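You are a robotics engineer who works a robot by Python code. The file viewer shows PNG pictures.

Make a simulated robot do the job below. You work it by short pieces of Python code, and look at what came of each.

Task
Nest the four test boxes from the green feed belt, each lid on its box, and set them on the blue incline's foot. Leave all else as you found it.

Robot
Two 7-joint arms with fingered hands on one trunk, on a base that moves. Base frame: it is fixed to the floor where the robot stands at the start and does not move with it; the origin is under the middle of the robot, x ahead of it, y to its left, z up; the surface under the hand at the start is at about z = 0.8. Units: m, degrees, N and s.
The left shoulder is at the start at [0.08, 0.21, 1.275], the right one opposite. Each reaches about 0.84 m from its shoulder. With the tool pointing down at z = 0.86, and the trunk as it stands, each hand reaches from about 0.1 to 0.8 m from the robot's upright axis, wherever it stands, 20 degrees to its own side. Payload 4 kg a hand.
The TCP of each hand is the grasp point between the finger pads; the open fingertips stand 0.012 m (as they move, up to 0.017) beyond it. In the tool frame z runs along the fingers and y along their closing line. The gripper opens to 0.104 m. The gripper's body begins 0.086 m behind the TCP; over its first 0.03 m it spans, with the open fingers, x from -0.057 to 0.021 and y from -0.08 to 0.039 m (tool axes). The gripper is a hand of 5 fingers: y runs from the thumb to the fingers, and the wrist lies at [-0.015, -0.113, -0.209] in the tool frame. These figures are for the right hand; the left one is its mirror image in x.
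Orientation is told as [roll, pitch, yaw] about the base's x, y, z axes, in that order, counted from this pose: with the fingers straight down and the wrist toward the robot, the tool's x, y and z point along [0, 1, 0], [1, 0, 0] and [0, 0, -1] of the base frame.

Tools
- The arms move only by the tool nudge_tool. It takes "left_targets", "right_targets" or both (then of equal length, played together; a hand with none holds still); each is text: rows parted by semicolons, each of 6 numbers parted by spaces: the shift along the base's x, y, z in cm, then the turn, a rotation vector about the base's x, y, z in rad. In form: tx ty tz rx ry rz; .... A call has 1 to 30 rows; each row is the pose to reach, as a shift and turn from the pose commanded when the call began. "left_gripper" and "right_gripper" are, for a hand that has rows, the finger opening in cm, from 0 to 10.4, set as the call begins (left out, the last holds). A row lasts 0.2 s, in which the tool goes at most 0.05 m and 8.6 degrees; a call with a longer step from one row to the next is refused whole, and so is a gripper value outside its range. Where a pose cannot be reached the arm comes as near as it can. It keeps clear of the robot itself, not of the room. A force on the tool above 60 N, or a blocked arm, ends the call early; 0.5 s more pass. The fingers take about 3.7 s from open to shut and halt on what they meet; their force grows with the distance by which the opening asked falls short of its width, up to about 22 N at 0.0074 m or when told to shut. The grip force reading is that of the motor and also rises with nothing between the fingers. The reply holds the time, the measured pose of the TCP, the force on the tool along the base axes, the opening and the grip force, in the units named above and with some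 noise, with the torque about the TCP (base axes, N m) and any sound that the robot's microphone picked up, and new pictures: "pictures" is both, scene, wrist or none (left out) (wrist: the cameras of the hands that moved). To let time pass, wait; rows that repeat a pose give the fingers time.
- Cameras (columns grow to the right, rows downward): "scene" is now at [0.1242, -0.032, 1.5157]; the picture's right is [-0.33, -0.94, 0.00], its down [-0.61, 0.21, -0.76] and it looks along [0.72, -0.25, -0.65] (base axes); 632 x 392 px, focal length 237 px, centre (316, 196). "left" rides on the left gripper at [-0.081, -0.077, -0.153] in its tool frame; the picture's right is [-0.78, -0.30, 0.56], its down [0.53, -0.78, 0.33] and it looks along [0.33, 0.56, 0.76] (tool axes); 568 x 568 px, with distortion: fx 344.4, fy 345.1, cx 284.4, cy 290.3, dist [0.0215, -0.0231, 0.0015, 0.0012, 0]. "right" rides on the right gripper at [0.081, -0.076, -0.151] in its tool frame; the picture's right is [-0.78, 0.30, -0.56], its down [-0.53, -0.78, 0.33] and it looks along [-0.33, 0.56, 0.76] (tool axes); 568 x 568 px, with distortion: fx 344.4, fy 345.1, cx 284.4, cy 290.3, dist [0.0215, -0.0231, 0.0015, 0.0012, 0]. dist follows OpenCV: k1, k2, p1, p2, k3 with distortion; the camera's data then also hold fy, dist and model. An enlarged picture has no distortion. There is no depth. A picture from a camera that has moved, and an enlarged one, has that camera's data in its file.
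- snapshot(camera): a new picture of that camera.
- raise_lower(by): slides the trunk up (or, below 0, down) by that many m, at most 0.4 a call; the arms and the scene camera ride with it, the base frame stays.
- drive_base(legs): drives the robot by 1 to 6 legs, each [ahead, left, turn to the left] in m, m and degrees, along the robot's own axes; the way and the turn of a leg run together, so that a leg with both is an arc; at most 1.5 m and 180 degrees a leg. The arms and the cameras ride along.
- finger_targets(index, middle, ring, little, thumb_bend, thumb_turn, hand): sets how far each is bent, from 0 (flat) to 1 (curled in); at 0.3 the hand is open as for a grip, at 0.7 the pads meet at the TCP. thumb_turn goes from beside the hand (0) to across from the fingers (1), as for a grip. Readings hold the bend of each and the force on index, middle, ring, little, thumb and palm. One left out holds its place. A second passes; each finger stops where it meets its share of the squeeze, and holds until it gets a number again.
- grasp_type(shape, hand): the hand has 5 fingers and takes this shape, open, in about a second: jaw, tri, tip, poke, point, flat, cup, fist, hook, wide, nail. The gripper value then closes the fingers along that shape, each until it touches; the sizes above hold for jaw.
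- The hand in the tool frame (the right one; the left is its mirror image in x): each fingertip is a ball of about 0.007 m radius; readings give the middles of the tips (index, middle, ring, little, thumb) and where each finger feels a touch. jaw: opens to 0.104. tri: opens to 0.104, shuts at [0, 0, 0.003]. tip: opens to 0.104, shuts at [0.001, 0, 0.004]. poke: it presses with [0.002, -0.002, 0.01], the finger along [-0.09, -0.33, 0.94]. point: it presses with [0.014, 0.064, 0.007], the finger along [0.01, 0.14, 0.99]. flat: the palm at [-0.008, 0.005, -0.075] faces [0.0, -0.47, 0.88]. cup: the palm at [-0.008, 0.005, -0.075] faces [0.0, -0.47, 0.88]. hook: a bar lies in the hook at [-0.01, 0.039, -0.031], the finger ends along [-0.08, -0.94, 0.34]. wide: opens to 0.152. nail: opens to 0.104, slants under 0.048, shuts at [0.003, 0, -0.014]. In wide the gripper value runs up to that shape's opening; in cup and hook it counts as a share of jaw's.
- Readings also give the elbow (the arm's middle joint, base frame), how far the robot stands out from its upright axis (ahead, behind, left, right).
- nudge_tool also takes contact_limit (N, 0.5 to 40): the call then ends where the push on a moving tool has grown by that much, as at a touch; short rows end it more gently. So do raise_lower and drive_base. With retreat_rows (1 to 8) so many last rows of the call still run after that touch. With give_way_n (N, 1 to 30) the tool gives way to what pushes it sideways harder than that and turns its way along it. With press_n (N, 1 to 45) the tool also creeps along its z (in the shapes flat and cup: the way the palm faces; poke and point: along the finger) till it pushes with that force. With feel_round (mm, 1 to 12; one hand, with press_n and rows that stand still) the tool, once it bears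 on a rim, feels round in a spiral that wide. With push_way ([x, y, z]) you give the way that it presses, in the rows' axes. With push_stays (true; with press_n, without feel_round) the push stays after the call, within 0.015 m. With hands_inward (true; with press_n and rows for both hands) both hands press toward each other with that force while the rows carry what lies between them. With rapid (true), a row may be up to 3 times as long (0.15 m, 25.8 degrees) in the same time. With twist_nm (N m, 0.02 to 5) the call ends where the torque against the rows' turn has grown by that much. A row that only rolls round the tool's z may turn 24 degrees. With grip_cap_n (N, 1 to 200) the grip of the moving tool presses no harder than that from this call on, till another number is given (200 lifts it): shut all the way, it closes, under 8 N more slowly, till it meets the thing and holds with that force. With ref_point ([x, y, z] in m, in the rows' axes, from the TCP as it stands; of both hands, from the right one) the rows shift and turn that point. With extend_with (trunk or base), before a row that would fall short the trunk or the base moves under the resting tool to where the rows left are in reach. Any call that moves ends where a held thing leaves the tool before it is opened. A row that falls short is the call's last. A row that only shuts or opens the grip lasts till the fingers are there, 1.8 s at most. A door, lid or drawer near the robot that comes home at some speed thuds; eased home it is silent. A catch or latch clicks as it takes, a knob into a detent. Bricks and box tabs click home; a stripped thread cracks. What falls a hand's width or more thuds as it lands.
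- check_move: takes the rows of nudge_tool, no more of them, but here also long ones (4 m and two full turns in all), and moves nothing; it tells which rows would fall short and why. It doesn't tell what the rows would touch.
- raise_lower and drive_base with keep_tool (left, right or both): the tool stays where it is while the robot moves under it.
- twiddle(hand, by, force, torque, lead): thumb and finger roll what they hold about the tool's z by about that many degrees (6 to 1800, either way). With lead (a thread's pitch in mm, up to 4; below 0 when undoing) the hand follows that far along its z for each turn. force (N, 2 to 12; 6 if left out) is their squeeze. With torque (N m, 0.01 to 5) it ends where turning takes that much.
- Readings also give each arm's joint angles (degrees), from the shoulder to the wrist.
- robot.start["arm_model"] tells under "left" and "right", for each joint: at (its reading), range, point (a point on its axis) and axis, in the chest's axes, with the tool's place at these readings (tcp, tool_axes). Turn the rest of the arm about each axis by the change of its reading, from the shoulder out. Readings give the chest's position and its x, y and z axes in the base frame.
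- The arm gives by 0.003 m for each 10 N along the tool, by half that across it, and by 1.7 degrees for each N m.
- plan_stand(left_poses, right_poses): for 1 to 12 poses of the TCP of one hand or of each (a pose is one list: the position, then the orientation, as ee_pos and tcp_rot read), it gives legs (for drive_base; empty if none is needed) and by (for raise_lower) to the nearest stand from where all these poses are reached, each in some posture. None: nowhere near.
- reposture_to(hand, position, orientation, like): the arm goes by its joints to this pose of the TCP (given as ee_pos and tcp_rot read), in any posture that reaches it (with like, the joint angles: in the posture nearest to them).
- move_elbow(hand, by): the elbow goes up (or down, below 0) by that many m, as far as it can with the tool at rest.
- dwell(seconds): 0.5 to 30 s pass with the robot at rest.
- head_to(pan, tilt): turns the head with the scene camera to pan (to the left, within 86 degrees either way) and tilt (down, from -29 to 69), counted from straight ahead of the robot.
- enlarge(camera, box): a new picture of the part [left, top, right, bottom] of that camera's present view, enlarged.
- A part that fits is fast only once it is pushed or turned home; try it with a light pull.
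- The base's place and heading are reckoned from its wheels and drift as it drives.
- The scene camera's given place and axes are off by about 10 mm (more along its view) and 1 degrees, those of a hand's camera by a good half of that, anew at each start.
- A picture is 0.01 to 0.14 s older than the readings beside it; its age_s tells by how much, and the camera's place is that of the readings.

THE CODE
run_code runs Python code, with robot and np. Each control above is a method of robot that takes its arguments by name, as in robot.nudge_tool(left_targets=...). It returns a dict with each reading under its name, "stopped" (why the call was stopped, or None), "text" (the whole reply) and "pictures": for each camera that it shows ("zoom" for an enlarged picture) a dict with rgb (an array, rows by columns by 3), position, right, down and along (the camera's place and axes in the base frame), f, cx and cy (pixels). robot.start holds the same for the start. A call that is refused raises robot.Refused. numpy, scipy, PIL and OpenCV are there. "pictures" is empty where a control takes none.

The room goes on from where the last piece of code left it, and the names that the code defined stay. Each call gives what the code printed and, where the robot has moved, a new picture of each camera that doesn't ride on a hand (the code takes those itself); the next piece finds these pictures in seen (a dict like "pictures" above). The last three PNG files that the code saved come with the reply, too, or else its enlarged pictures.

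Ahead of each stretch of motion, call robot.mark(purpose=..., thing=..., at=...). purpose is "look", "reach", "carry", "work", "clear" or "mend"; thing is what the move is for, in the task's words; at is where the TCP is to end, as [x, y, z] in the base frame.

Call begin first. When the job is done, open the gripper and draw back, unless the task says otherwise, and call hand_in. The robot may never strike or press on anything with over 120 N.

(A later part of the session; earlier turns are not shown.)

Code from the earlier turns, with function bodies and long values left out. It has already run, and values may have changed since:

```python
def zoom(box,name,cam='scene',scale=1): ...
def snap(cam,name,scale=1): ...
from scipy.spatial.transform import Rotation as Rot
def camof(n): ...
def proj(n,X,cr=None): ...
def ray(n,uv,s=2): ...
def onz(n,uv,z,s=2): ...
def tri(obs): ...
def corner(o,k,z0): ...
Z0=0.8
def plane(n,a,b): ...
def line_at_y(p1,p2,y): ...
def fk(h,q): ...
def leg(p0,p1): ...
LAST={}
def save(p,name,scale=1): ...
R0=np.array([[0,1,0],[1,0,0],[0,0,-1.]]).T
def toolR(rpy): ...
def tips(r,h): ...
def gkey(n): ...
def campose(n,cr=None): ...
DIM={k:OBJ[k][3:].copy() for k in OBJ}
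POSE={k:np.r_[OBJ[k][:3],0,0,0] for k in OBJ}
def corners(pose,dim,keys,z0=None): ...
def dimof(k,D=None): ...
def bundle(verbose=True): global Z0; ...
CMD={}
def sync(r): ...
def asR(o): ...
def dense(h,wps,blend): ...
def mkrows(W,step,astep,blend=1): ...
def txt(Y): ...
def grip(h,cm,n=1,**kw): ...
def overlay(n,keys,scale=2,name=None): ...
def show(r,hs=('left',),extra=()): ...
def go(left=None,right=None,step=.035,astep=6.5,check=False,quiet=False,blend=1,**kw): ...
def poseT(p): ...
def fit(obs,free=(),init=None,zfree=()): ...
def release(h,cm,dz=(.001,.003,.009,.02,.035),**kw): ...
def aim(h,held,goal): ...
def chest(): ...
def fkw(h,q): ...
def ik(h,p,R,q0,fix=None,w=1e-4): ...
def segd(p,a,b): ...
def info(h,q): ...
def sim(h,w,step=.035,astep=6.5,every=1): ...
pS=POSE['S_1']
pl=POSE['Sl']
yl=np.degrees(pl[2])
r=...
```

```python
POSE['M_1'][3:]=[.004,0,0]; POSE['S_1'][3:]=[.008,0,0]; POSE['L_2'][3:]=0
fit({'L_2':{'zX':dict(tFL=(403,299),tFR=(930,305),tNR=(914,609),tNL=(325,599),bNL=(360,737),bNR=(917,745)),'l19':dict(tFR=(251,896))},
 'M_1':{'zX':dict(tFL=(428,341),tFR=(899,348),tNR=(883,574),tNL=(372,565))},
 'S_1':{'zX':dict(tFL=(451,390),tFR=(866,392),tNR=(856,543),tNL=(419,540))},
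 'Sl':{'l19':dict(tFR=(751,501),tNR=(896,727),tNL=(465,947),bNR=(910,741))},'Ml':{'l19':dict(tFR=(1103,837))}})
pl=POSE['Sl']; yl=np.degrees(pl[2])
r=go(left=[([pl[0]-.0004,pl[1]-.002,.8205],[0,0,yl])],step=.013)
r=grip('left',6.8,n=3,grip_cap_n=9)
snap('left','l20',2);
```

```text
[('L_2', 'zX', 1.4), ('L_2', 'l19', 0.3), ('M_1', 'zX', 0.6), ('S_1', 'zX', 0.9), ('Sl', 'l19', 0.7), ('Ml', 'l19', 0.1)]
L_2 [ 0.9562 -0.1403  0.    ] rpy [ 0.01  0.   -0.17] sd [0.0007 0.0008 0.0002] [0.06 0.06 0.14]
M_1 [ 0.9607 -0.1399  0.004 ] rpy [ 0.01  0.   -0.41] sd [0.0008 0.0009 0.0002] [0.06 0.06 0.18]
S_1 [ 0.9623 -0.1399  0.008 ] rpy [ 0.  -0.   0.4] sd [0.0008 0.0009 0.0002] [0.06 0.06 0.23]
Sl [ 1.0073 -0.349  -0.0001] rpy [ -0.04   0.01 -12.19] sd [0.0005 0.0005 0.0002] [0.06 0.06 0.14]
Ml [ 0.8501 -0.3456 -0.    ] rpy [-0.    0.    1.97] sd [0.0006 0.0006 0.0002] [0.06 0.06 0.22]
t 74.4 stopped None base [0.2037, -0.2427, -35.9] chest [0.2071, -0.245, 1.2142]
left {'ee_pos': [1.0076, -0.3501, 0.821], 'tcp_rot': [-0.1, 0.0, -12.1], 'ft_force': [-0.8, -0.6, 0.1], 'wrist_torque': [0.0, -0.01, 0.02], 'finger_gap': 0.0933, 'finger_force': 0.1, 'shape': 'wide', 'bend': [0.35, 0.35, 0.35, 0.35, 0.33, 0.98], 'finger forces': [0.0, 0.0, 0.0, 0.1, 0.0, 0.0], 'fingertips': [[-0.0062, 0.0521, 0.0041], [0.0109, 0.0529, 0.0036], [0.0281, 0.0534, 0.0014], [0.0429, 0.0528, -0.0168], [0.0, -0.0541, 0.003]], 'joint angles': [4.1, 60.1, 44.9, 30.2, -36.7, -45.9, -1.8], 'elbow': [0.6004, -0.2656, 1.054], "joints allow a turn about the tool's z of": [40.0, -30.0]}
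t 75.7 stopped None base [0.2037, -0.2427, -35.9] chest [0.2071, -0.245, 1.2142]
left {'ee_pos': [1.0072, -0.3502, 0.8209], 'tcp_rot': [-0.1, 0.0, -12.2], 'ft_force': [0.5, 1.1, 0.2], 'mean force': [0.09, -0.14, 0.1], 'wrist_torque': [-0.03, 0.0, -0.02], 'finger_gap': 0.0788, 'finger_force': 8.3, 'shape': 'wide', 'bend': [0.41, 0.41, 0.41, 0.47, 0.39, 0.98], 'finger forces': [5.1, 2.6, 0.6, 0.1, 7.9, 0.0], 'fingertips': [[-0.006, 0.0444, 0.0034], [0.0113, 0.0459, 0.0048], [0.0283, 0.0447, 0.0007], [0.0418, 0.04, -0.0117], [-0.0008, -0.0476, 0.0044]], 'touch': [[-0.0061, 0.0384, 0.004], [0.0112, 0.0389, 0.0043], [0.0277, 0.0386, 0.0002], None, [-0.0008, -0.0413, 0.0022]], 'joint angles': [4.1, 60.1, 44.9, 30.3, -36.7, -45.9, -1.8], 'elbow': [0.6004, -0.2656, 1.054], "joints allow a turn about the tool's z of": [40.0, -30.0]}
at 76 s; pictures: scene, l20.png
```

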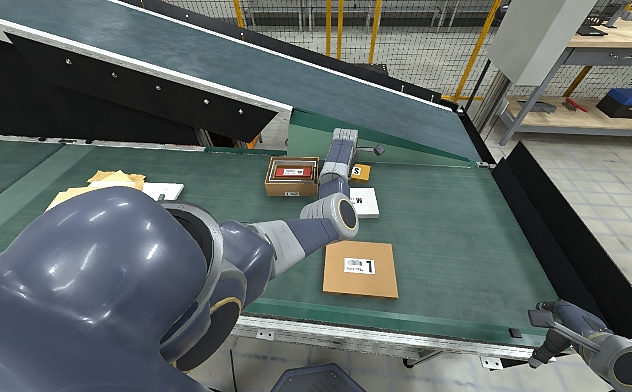

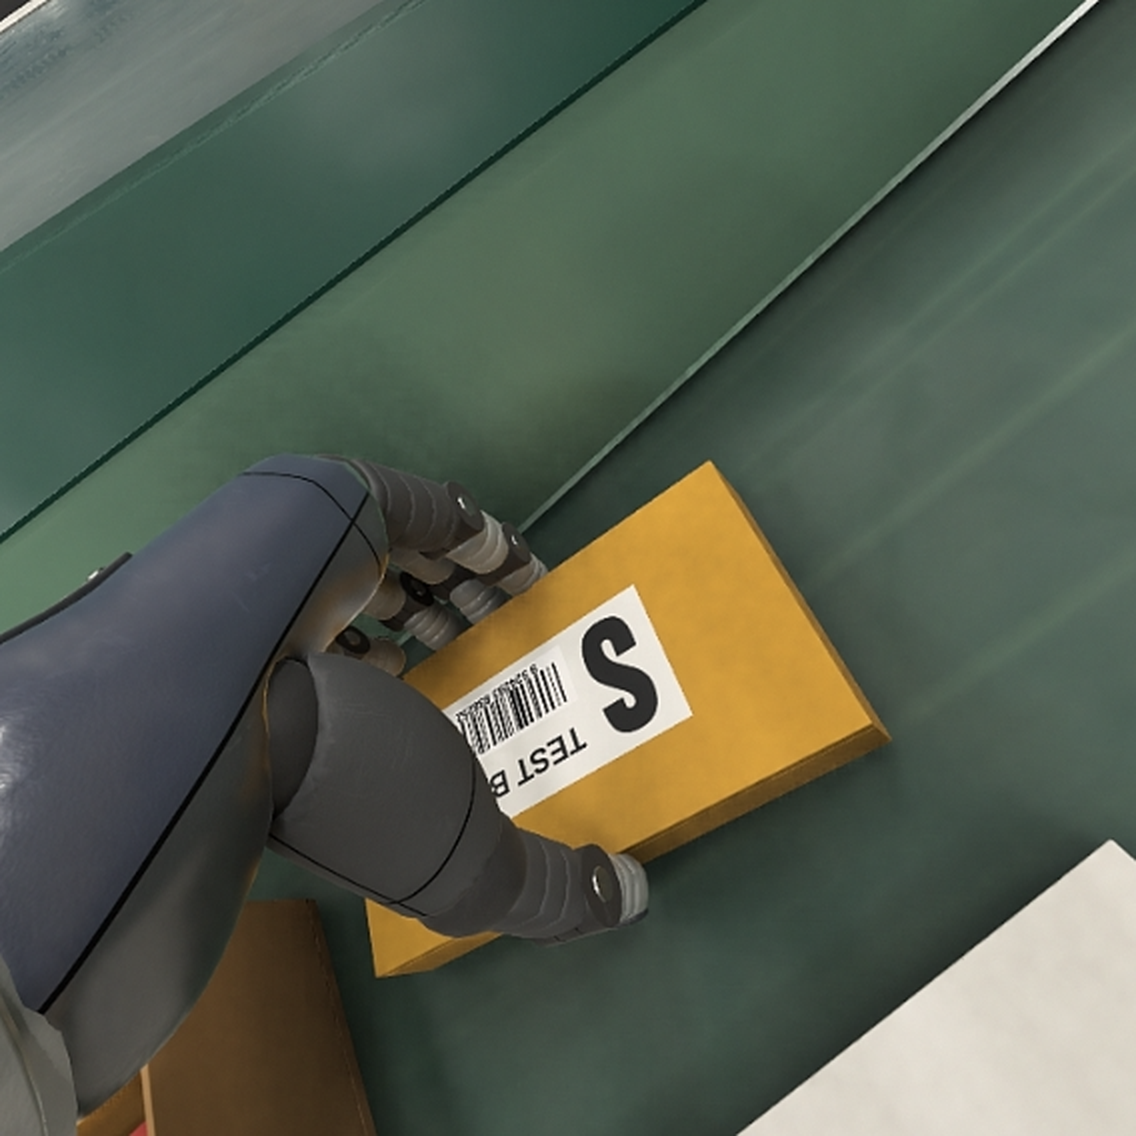

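```python
pS=POSE['S_1']; p=CMD['left'][0]
robot.mark(purpose='carry',thing='lid of test box S',at=[pS[0],pS[1],0.861])
w=[(p+[-.006,.003,.05],None),([.985,-.315,.90],[0,0,-8]),([.966,-.17,.90],[0,0,0]),([pS[0]+.001,pS[1]-.0015,.89],[0,0,np.degrees(pS[2])])]
r=go(left=w,step=.028)
snap('left','l21',2); zoom([242,130,342,200],'zY',scale=2); zoom([300,190,560,450],'l21z',cam='left',scale=2);
```

```text
t 78.6 stopped None base [0.2037, -0.2427, -35.9] chest [0.2069, -0.2445, 1.2146]
left {'ee_pos': [0.963, -0.1395, 0.8903], 'tcp_rot': [0.2, 0.1, 0.2], 'ft_force': [0.3, 0.1, -0.5], 'wrist_torque': [0.01, 0.0, -0.02], 'finger_gap': 0.078, 'finger_force': 8.7, 'shape': 'wide', 'bend': [0.42, 0.41, 0.41, 0.47, 0.39, 0.99], 'finger forces': [5.0, 2.5, 0.4, 0.1, 7.9, 0.0], 'fingertips': [[-0.006, 0.0444, 0.0034], [0.0113, 0.0459, 0.0048], [0.0283, 0.0447, 0.0007], [0.0418, 0.04, -0.0117], [-0.0008, -0.0476, 0.0044]], 'touch': [[-0.0058, 0.0388, 0.0045], [0.0109, 0.0393, 0.0043], [0.0285, 0.0401, 0.0015], None, [0.0002, -0.0404, 0.0016]], 'joint angles': [7.2, 51.3, 53.0, 69.9, -26.4, -68.5, -22.4], 'elbow': [0.5837, -0.2475, 1.0168], "joints allow a turn about the tool's z of": [80.0, -90.0]}
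at 79 s; pictures: scene, l21.png, zY.png, l21z.png
```

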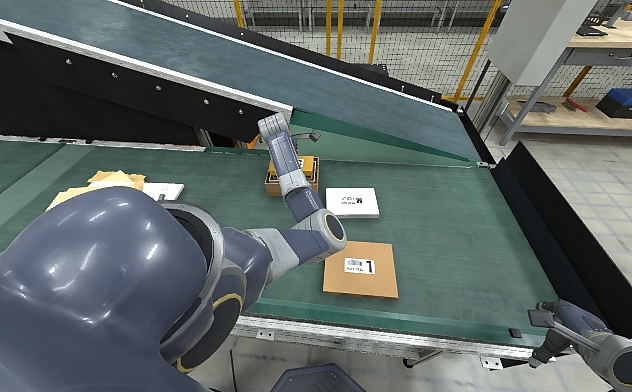

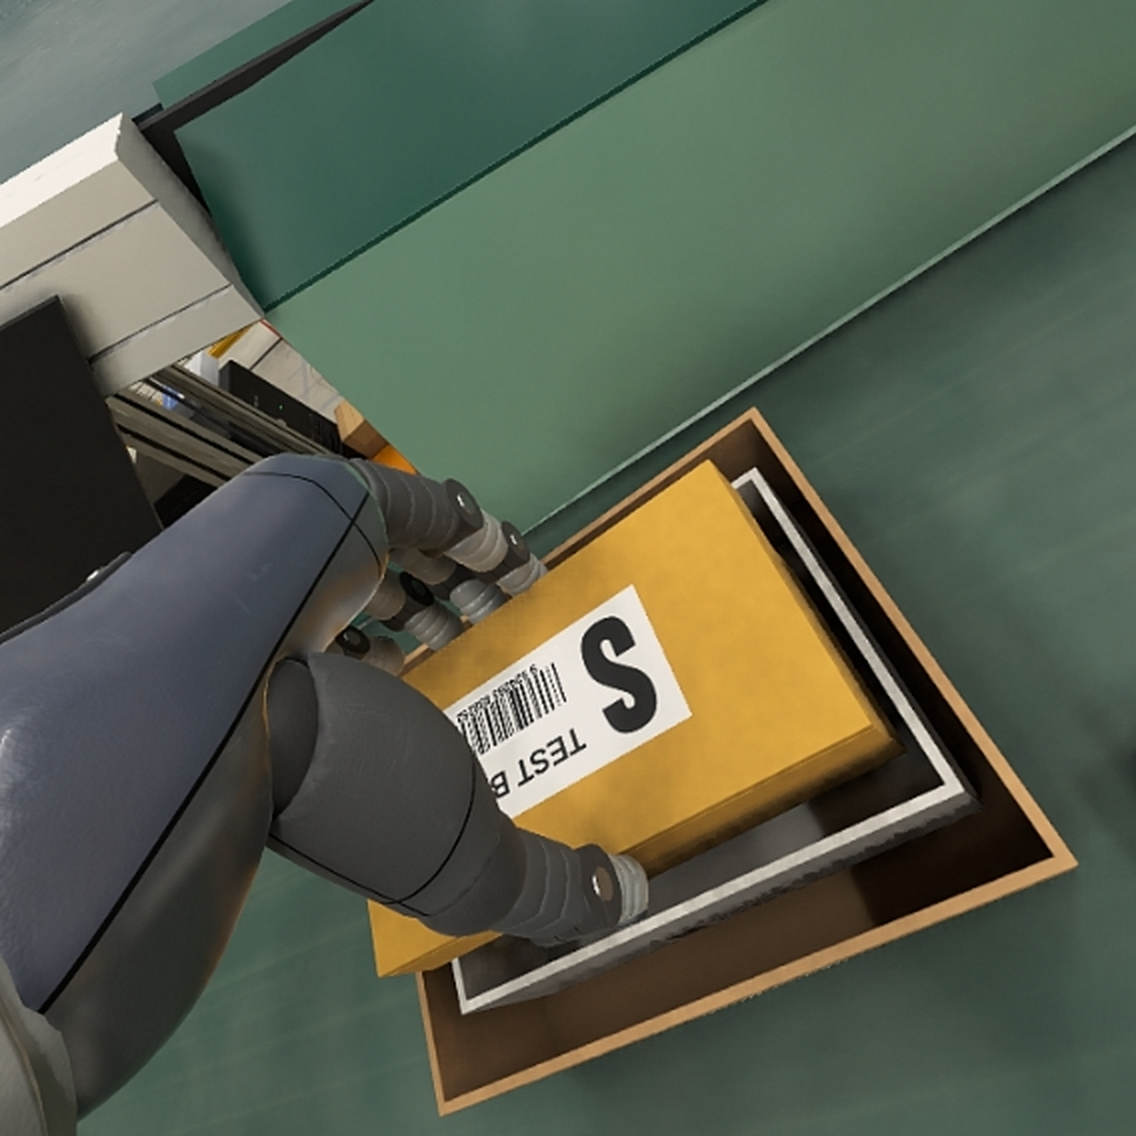

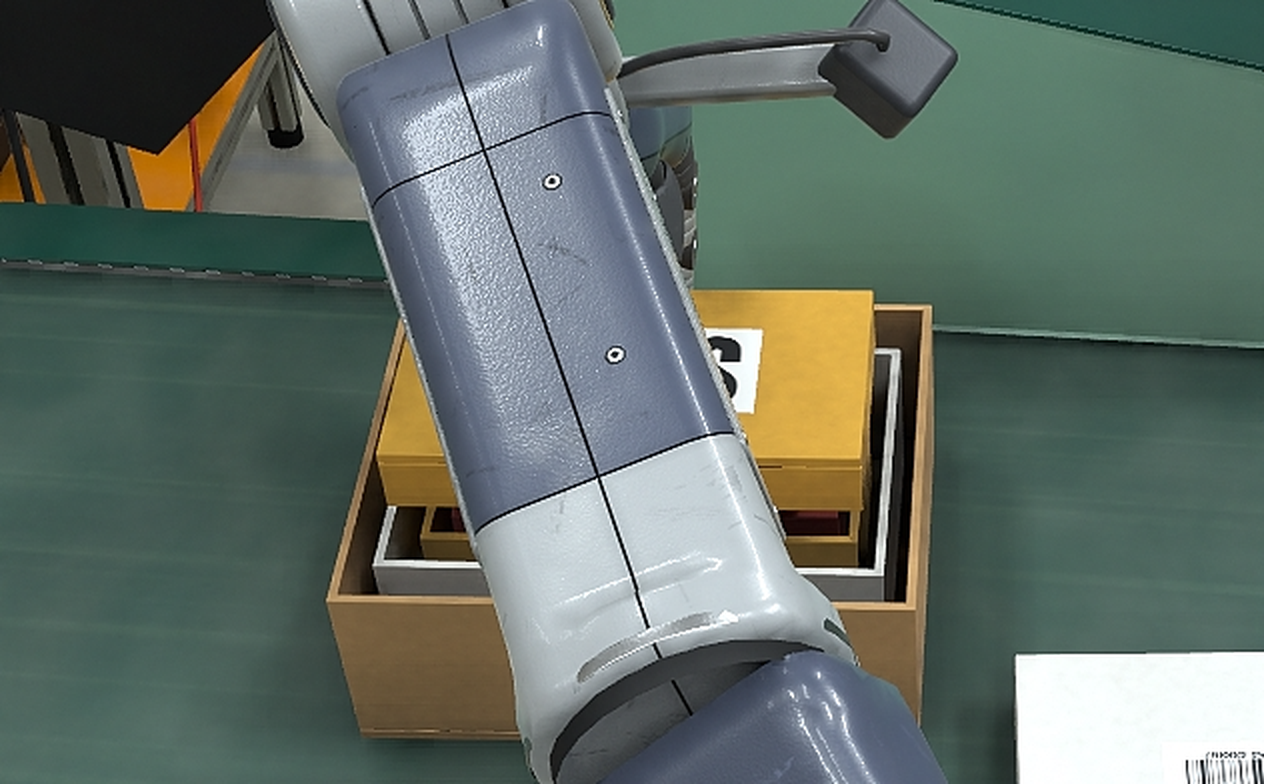

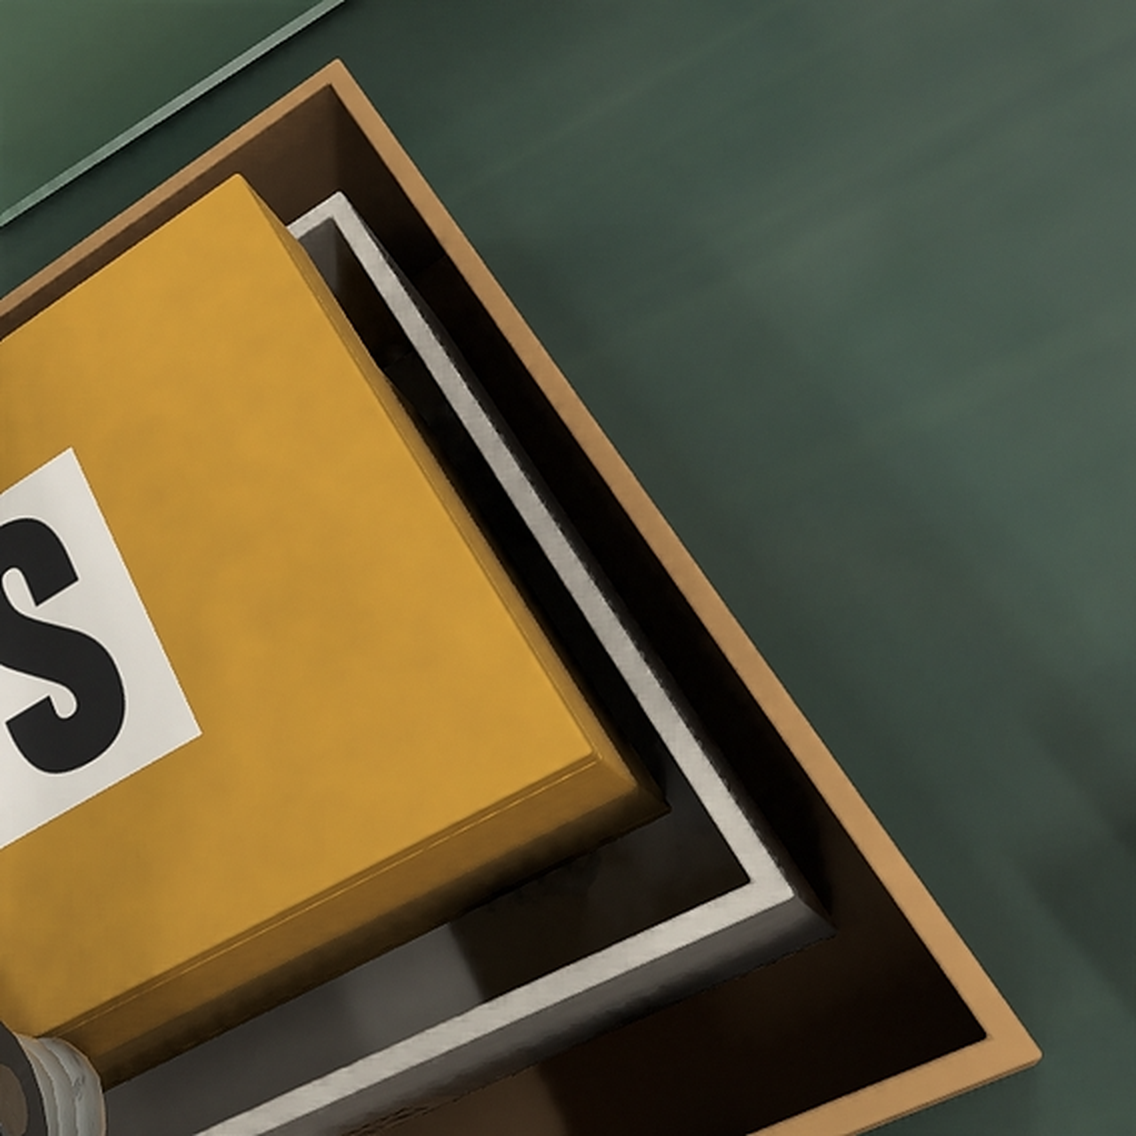

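```python
ZX={'L_2':dict(tFL=(403,299),tFR=(930,305),tNR=(914,609),tNL=(325,599),bNL=(360,737),bNR=(917,745)),'M_1':dict(tFL=(428,341),tFR=(899,348),tNR=(883,574),tNL=(372,565)),'S_1':dict(tFL=(451,390),tFR=(866,392),tNR=(856,543),tNL=(419,540))}
fit({'L_2':{'zX':ZX['L_2'],'l21':dict(tFR=(754,406),tNR=(1078,864),tNL=(441,1117)),'l21z':dict(tFR=(338,57),tNR=(1043,1056)),'zY':dict(tFR=(931,305),tNR=(915,609),tNL=(326,599),bNL=(361,737))},
 'M_1':{'zX':ZX['M_1'],'l21':dict(tFR=(755,467),tNR=(964,790),tNL=(462,1015)),'l21z':dict(tFR=(340,190),tNR=(794,896)),'zY':dict(tFR=(900,348),tNR=(884,574),tNL=(373,565))},
 'S_1':{'zX':ZX['S_1'],'zY':dict(tNR=(857,543),tNL=(420,540)),'l21z':dict(bNR=(670,809))},
 'Sl_h':{'l21':dict(tFR=(709,459),tNR=(872,725),tNL=(378,977)),'l21z':dict(tFR=(239,172),tNR=(592,753),bNR=(636,783)),'zY':dict(tFR=(872,290),tNR=(861,459),tNL=(376,455),bNL=(387,505),bNR=(862,510))},
 'Ml':{'zY':dict(tFL=(1015,655))}},free=['Sl_h'],init={'Sl_h':[.963,-.139,0,.069,0,0]})
print(CMD['left'][0],LAST['left_ee_pos'],LAST['left_tcp_rot'])
```

```text
[('L_2', 'zX', 1.4), ('L_2', 'l21', 1.7), ('L_2', 'l21z', 0.7), ('L_2', 'zY', 1.6), ('M_1', 'zX', 1.0), ('M_1', 'l21', 1.0), ('M_1', 'l21z', 1.0), ('M_1', 'zY', 1.2), ('S_1', 'zX', 1.6), ('S_1', 'zY', 0.8), ('S_1', 'l21z', 0.7), ('Sl_h', 'l21', 0.7), ('Sl_h', 'l21z', 1.8), ('Sl_h', 'zY', 0.9), ('Ml', 'zY', 0.2)]
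L_2 [ 0.9569 -0.1403 -0.    ] rpy [ 0.01 -0.   -0.13] sd [0.0006 0.0006 0.0002] [0.05 0.05 0.09]
M_1 [ 0.961  -0.1398  0.0042] rpy [ 0.    0.01 -0.52] sd [0.0006 0.0006 0.0002] [0.05 0.05 0.1 ]
S_1 [ 0.9635 -0.1397  0.0078] rpy [ 0.02 -0.02  0.55] sd [0.0006 0.0006 0.0002] [0.06 0.06 0.17]
Sl_h [ 0.9603 -0.1386  0.0692] rpy [-0.04 -0.38 -0.08] sd [0.0006 0.0006 0.0003] [0.18 0.26 0.12]
Ml [ 0.8504 -0.3456  0.    ] rpy [0.   0.   1.95] sd [0.0007 0.0006 0.0002] [0.06 0.06 0.22]
[ 0.9633 -0.1414  0.89  ] [0.963, -0.1395, 0.8903] [0.2, 0.1, 0.2]
at 79 s; pictures: none, as the robot has not moved
```

```python
pS=POSE['S_1']
pt,Rt=aim('left',POSE['Sl_h'],[pS[0]-.0003,pS[1],pS[2],.052,0,0]); print(pt,Rot.from_matrix(Rt@R0.T).as_euler('xyz',degrees=True))
r=go(left=[(pt+[0,-.001,.008],Rt),(pt+[0,-.001,0],Rt)],step=.006,blend=0)
snap('left','l22',2); zoom([242,130,342,200],'zZ',scale=2);
```

```text
[ 0.966  -0.1406  0.8731] [0.2457 0.4773 0.8281]
t 79.6 stopped None base [0.2037, -0.2427, -35.9] chest [0.2068, -0.2444, 1.2146]
left {'ee_pos': [0.9647, -0.1411, 0.8722], 'tcp_rot': [0.3, 0.7, 0.7], 'ft_force': [-0.6, 0.1, 0.6], 'wrist_torque': [-0.01, 0.0, 0.03], 'finger_gap': 0.0761, 'finger_force': 9.1, 'shape': 'wide', 'bend': [0.42, 0.41, 0.41, 0.47, 0.4, 0.99], 'finger forces': [4.7, 2.5, 0.8, 0.0, 8.0, 0.1], 'fingertips': [[-0.006, 0.0444, 0.0034], [0.0113, 0.0459, 0.0048], [0.0274, 0.0448, 0.0001], [0.0418, 0.04, -0.0117], [0.0012, -0.0467, 0.0026]], 'touch': [[-0.0061, 0.0387, 0.0036], [0.0118, 0.0386, 0.0041], [0.0265, 0.0386, 0.0003], None, [0.0005, -0.0404, 0.0037]], 'joint angles': [7.6, 50.5, 53.2, 67.3, -26.6, -66.1, -21.1], 'elbow': [0.5806, -0.2401, 1.016], "joints allow a turn about the tool's z of": [80.0, -90.0]}
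at 80 s; pictures: scene, l22.png, zZ.png
```

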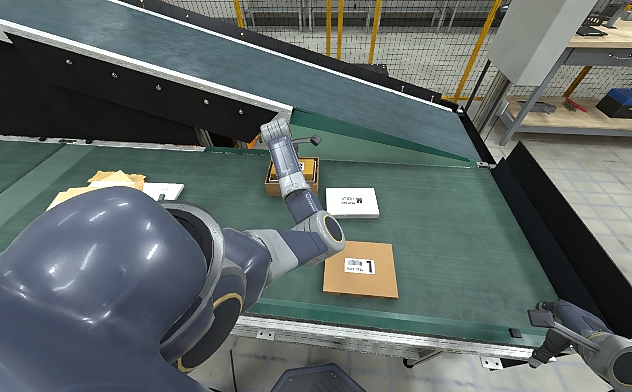

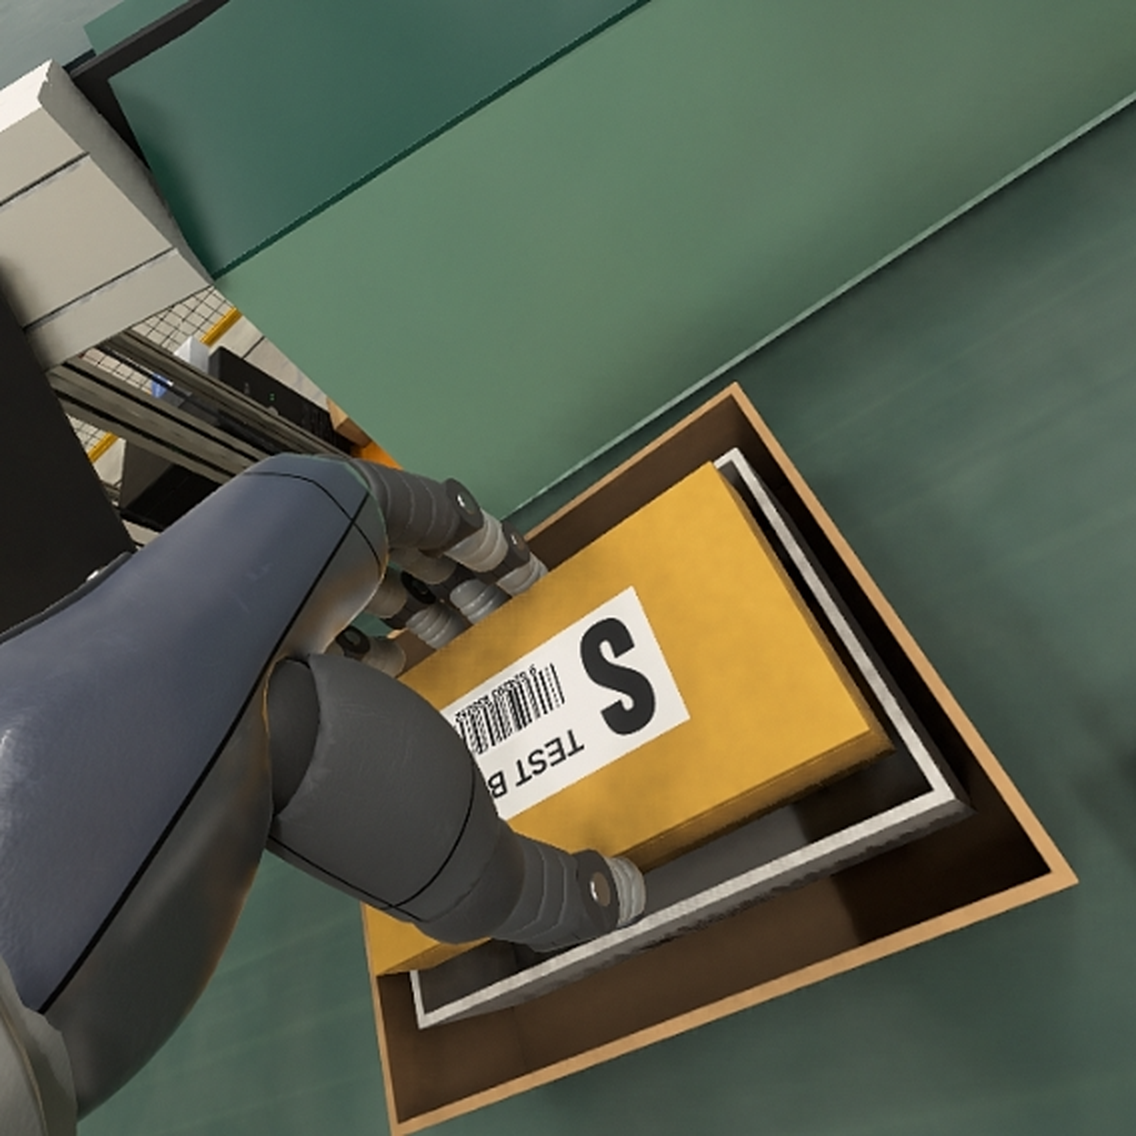

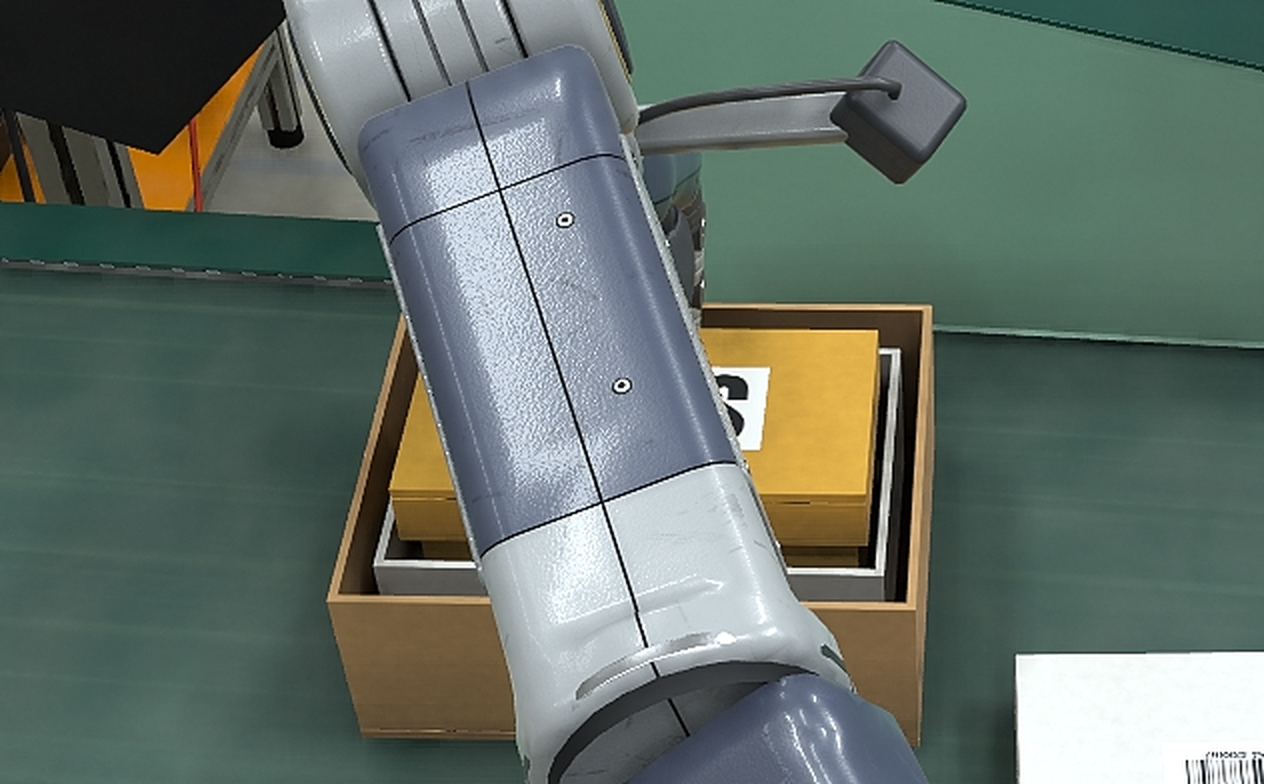

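```python
fit({'L_2':{'zX':ZX['L_2'],'l22':dict(tFR=(736,380),tNR=(1079,882)),'zZ':dict(tFR=(931,305),tNR=(916,609),tNL=(327,599),bNL=(362,737))},
 'M_1':{'zX':ZX['M_1'],'l22':dict(tFR=(737,446),tNR=(953,796),tNL=(419,1029)),'zZ':dict(tFR=(900,348),tNR=(884,574),tNL=(373,565))},
 'S_1':{'zX':ZX['S_1'],'l22':dict(bNR=(894,753))},
 'Sl_h':{'l22':dict(tFR=(710,460),tNR=(869,729),tNL=(376,976)),'zZ':dict(tFR=(878,329),tNR=(867,494),tNL=(388,489),bNL=(399,539),bNR=(868,545))},
 'Ml':{'zZ':dict(tFL=(1015,655))}},free=['Sl_h'])
print(CMD['left'][0],LAST['left_ee_pos'],LAST['left_tcp_rot'])
```

```text
[('L_2', 'zX', 1.5), ('L_2', 'l22', 1.3), ('L_2', 'zZ', 1.4), ('M_1', 'zX', 0.5), ('M_1', 'l22', 1.9), ('M_1', 'zZ', 0.7), ('S_1', 'zX', 1.3), ('S_1', 'l22', 1.6), ('Sl_h', 'l22', 1.3), ('Sl_h', 'zZ', 1.2), ('Ml', 'zZ', 0.4)]
L_2 [ 0.9559 -0.1412  0.    ] rpy [ 0.01  0.   -0.15] sd [0.0006 0.0006 0.0002] [0.05 0.05 0.11]
M_1 [ 0.9601 -0.1407  0.0042] rpy [ 0.01  0.02 -0.44] sd [0.0006 0.0006 0.0002] [0.05 0.06 0.11]
S_1 [ 0.9623 -0.1405  0.0078] rpy [ 0.02 -0.03  0.38] sd [0.0007 0.0006 0.0002] [0.06 0.06 0.19]
Sl_h [ 0.9606 -0.1404  0.0525] rpy [-0.1   0.68 -0.04] sd [0.0006 0.0006 0.0004] [0.25 0.4  0.16]
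Ml [ 0.8497 -0.3463 -0.    ] rpy [-0.    0.    1.96] sd [0.0007 0.0007 0.0002] [0.06 0.06 0.22]
[ 0.966  -0.1416  0.8731] [0.9647, -0.1411, 0.8722] [0.3, 0.7, 0.7]
at 80 s; pictures: none, as the robot has not moved
```

```python
def rel(h,d,rv=(0,0,0)): return (CMD[h][0]+np.array(d),Rot.from_rotvec(np.radians(rv)).as_matrix()@CMD[h][1])
r=go(left=[rel('left',[.0016,0,-.001],[0,-.3,.45]),rel('left',[.0013,0,-.013],[0,-.3,.45])],step=.002,blend=0,contact_limit=4)
snap('left','l23',2); zoom([242,130,342,200],'za',scale=2);
```

```text
t 81.4 stopped stopped in row 7 (left hand): the force on the tool changed by as much as was asked; the commanded pose now lies on the row's line, as far along as the tool got base [0.2036, -0.2427, -35.9] chest [0.2066, -0.2444, 1.2146]
left {'ee_pos': [0.9668, -0.142, 0.8672], 'tcp_rot': [0.2, -0.2, 1.3], 'ft_force': [-0.2, 0.1, 0.6], 'wrist_torque': [-0.01, -0.03, -0.01], 'finger_gap': 0.0767, 'finger_force': 8.8, 'shape': 'wide', 'bend': [0.42, 0.41, 0.41, 0.47, 0.39, 0.98], 'finger forces': [6.5, 2.5, 0.5, 0.1, 8.4, 0.0], 'fingertips': [[-0.006, 0.0444, 0.0034], [0.0109, 0.0442, 0.0039], [0.0278, 0.045, -0.0003], [0.0418, 0.04, -0.0117], [-0.0013, -0.0467, 0.0022]], 'touch': [[-0.0068, 0.0411, 0.0059], [0.0114, 0.0389, 0.0037], [0.0282, 0.0392, 0.0002], None, [-0.0011, -0.0405, 0.0019]], 'joint angles': [7.3, 49.6, 53.3, 67.0, -26.1, -64.1, -20.3], 'elbow': [0.5774, -0.2412, 1.0144], "joints allow a turn about the tool's z of": [80.0, -90.0]}
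stopped in row 7 (left hand) the force on the tool changed by as much as was asked; the commanded pose now lies on the row's line, as far along as the tool got
at 81 s; pictures: scene, l23.png, za.png
```

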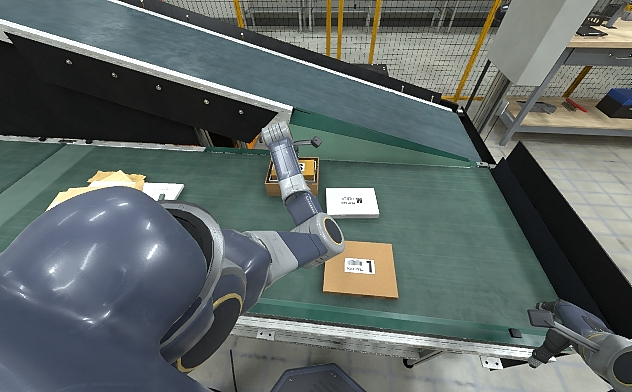

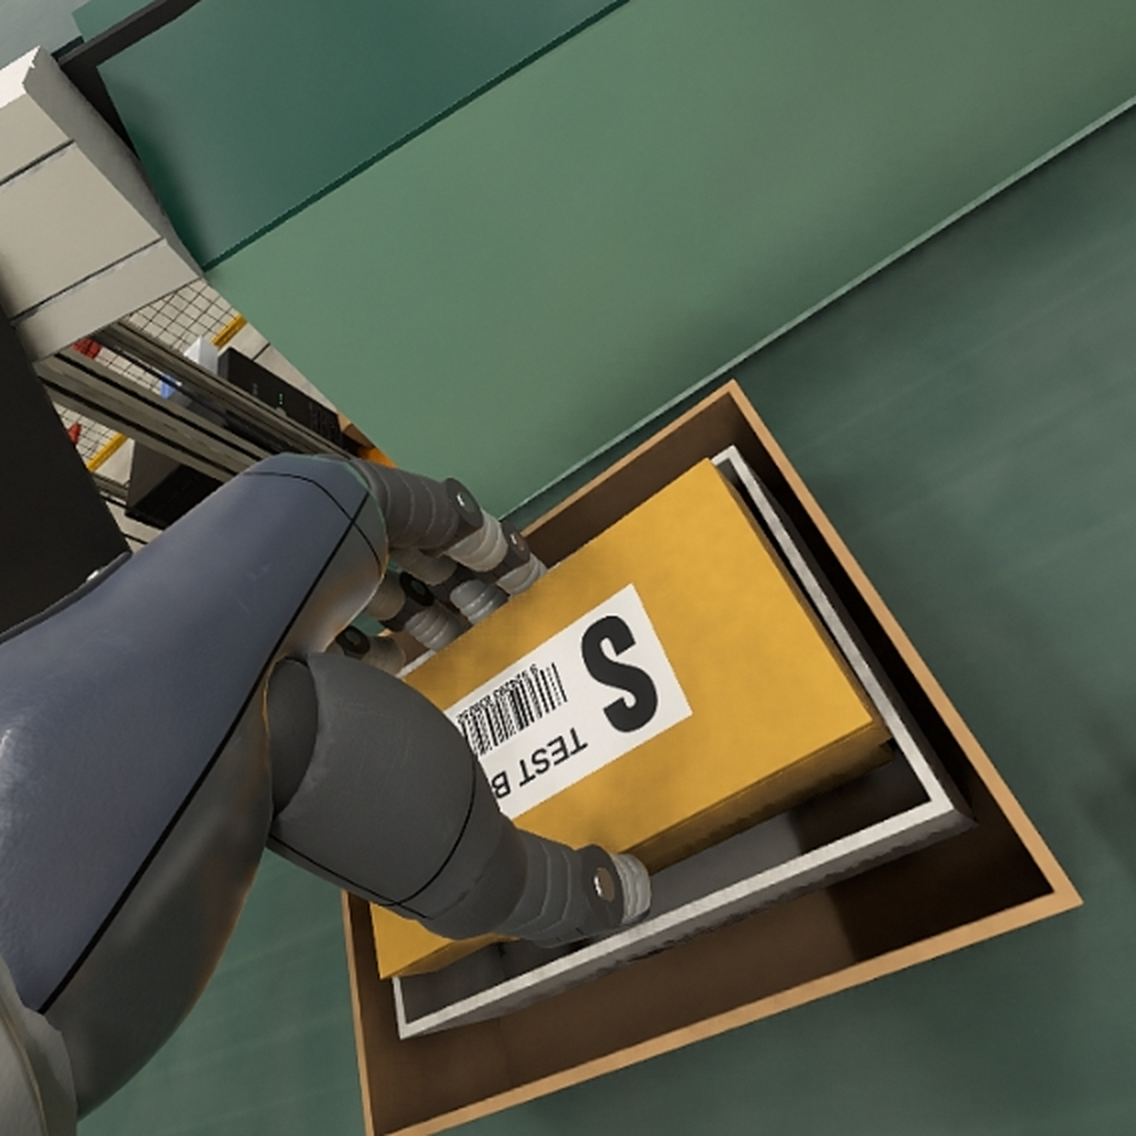

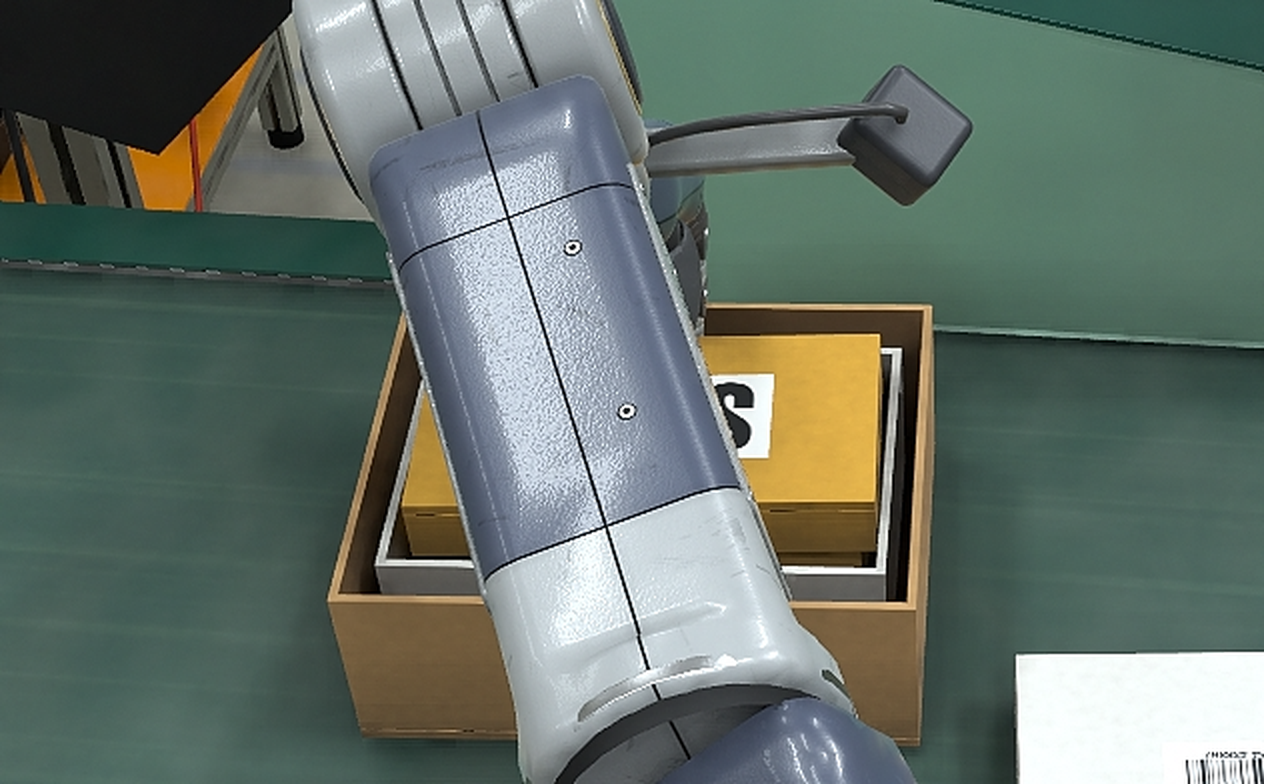

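```python
fit({'L_2':{'zX':ZX['L_2'],'l23':dict(tFR=(733,377),tNR=(1084,903)),'za':dict(tFR=(931,305),tNR=(916,609),tNL=(327,599),bNL=(362,737))},
 'M_2':{'l23':dict(tFR=(731,444),tNR=(953,806),tNL=(402,1039)),'za':dict(tFR=(902,348),tNR=(886,574),tNL=(375,565))},
 'Sl_h':{'l23':dict(tFR=(708,456),tNR=(873,724),tNL=(381,978)),'za':dict(tFR=(880,334),tNR=(877,501),tNL=(401,506),bNL=(411,556),bNR=(876,551))},
 'Ml':{'za':dict(tFL=(1015,655))}},free=['Sl_h'],init={'M_2':POSE['M_1']})
print(corners(POSE['Sl_h'],DIM['Sl'],['bFL','bFR','bNL','bNR']),'S rim',Z0+.0478)
print('S bNR',onz('l23',(893,762),Z0+.008),corners(POSE['S_1'],dimof('S_1'),['bNR']))
print(tips(LAST,'left'))
zoom([380,320,490,430],'l23z',cam='left',scale=2);
```

```text
[('L_2', 'zX', 1.4), ('L_2', 'l23', 0.8), ('L_2', 'za', 1.3), ('M_2', 'l23', 1.5), ('M_2', 'za', 1.2), ('Sl_h', 'l23', 0.5), ('Sl_h', 'za', 3.1), ('Ml', 'za', 0.2)]
L_2 [ 0.9566 -0.1405  0.0001] rpy [ 0.02  0.01 -0.14] sd [0.0006 0.0006 0.0002] [0.05 0.05 0.1 ]
M_2 [ 0.9611 -0.1403  0.0041] rpy [ 0.01  0.02 -0.3 ] sd [0.0006 0.0006 0.0002] [0.06 0.06 0.13]
Sl_h [ 0.9634 -0.1414  0.0463] rpy [-0.72 -0.42  1.07] sd [0.0007 0.0006 0.0004] [0.26 0.41 0.17]
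Ml [ 0.85   -0.3458 -0.    ] rpy [-0.    0.    1.96] sd [0.0007 0.0006 0.0002] [0.06 0.06 0.22]
[[ 1.0019 -0.0669  0.8455]
 [ 1.0046 -0.2144  0.8473]
 [ 0.9223 -0.0683  0.8449]
 [ 0.925  -0.2158  0.8467]] S rim 0.8475553780633854
S bNR [ 0.9279 -0.2091  0.8078] [[ 0.9269 -0.2101  0.8075]]
[[ 1.0113 -0.147   0.8639]
 [ 1.0108 -0.1301  0.8635]
 [ 1.0112 -0.1132  0.8678]
 [ 1.0058 -0.0993  0.8792]
 [ 0.9201 -0.1444  0.8648]]
at 81 s; pictures: l23z.png
```

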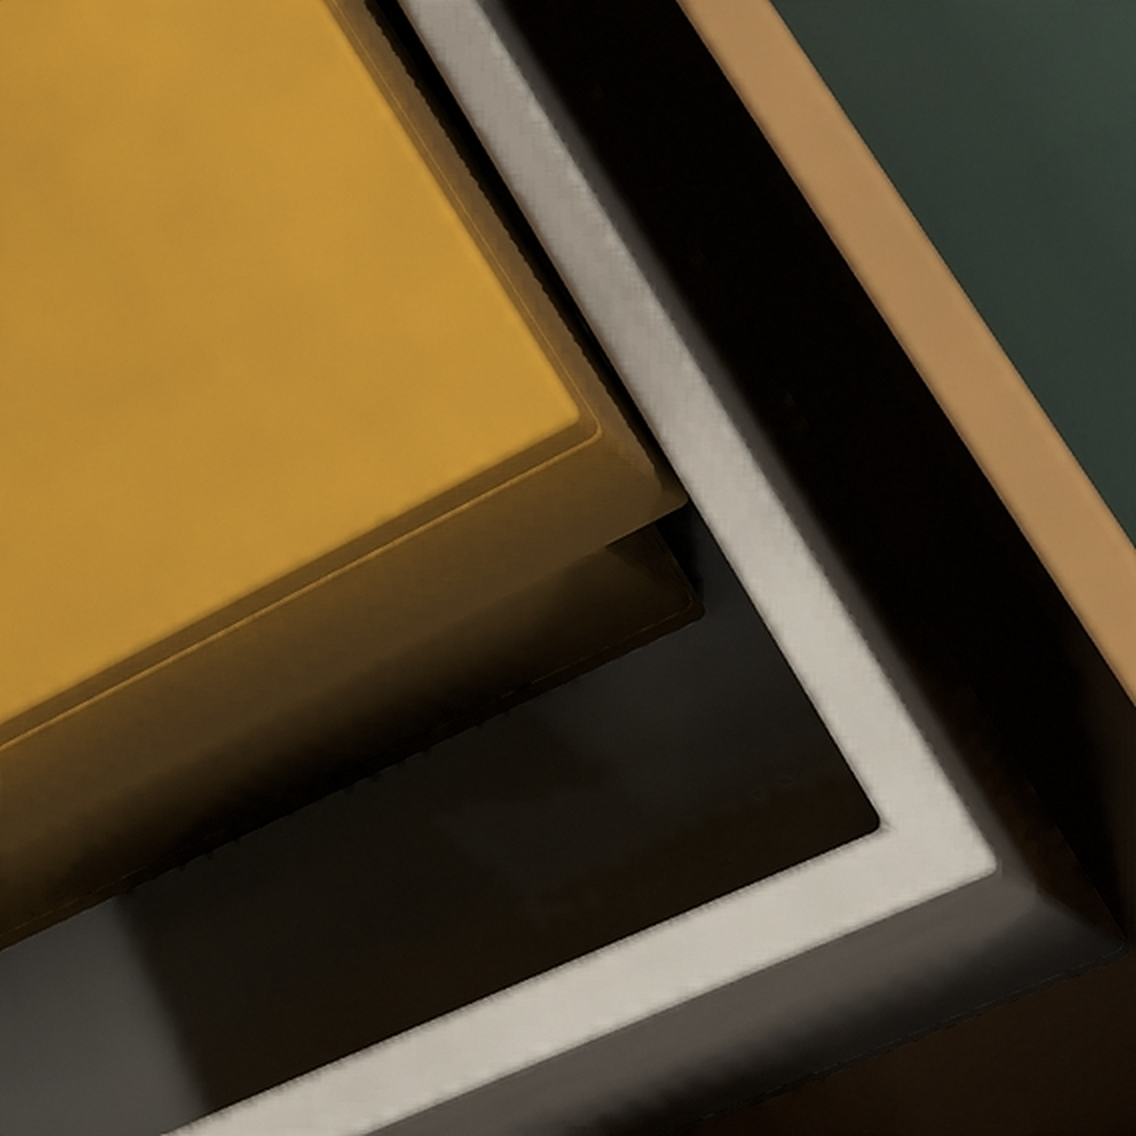

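```python
print(onz('l23z',(705,617),Z0+.008),onz('l23z',(690,503),.8467))
print(CMD['left'][0])
r=go(left=[rel('left',[-.0009,.001,-.0005],[.3,0,-.5]),rel('left',[-.0012,.0012,-.005],[.4,0,-.5])],step=.0015,blend=0,contact_limit=8)
snap('left','l24',2); zoom([242,130,342,200],'zb',scale=2);
```

```text
[ 0.9281 -0.2103  0.8078] [ 0.9253 -0.2158  0.8467]
[ 0.9668 -0.142   0.8672]
t 82.4 stopped None base [0.2037, -0.2427, -35.9] chest [0.2056, -0.2441, 1.2145]
left {'ee_pos': [0.9673, -0.1415, 0.8653], 'tcp_rot': [0.6, -0.7, 0.6], 'ft_force': [-1.3, -0.4, 6.6], 'wrist_torque': [-0.06, -0.31, -0.02], 'finger_gap': 0.078, 'finger_force': 9.0, 'shape': 'wide', 'bend': [0.42, 0.41, 0.41, 0.47, 0.39, 0.99], 'finger forces': [11.4, 2.5, 0.6, 0.0, 8.0, 0.0], 'fingertips': [[-0.006, 0.0444, 0.0034], [0.0109, 0.0442, 0.0039], [0.0263, 0.0453, -0.0007], [0.0418, 0.04, -0.0117], [-0.0005, -0.0463, 0.0047]], 'touch': [[-0.0092, 0.0444, 0.0083], [0.0112, 0.0389, 0.0041], [0.0268, 0.0389, 0.0005], None, [-0.0016, -0.0413, 0.0019]], 'joint angles': [7.6, 49.3, 53.1, 66.8, -25.5, -63.6, -21.1], 'elbow': [0.5806, -0.2377, 1.0129], "joints allow a turn about the tool's z of": [80.0, -90.0]}
at 82 s; pictures: scene, l24.png, zb.png
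```

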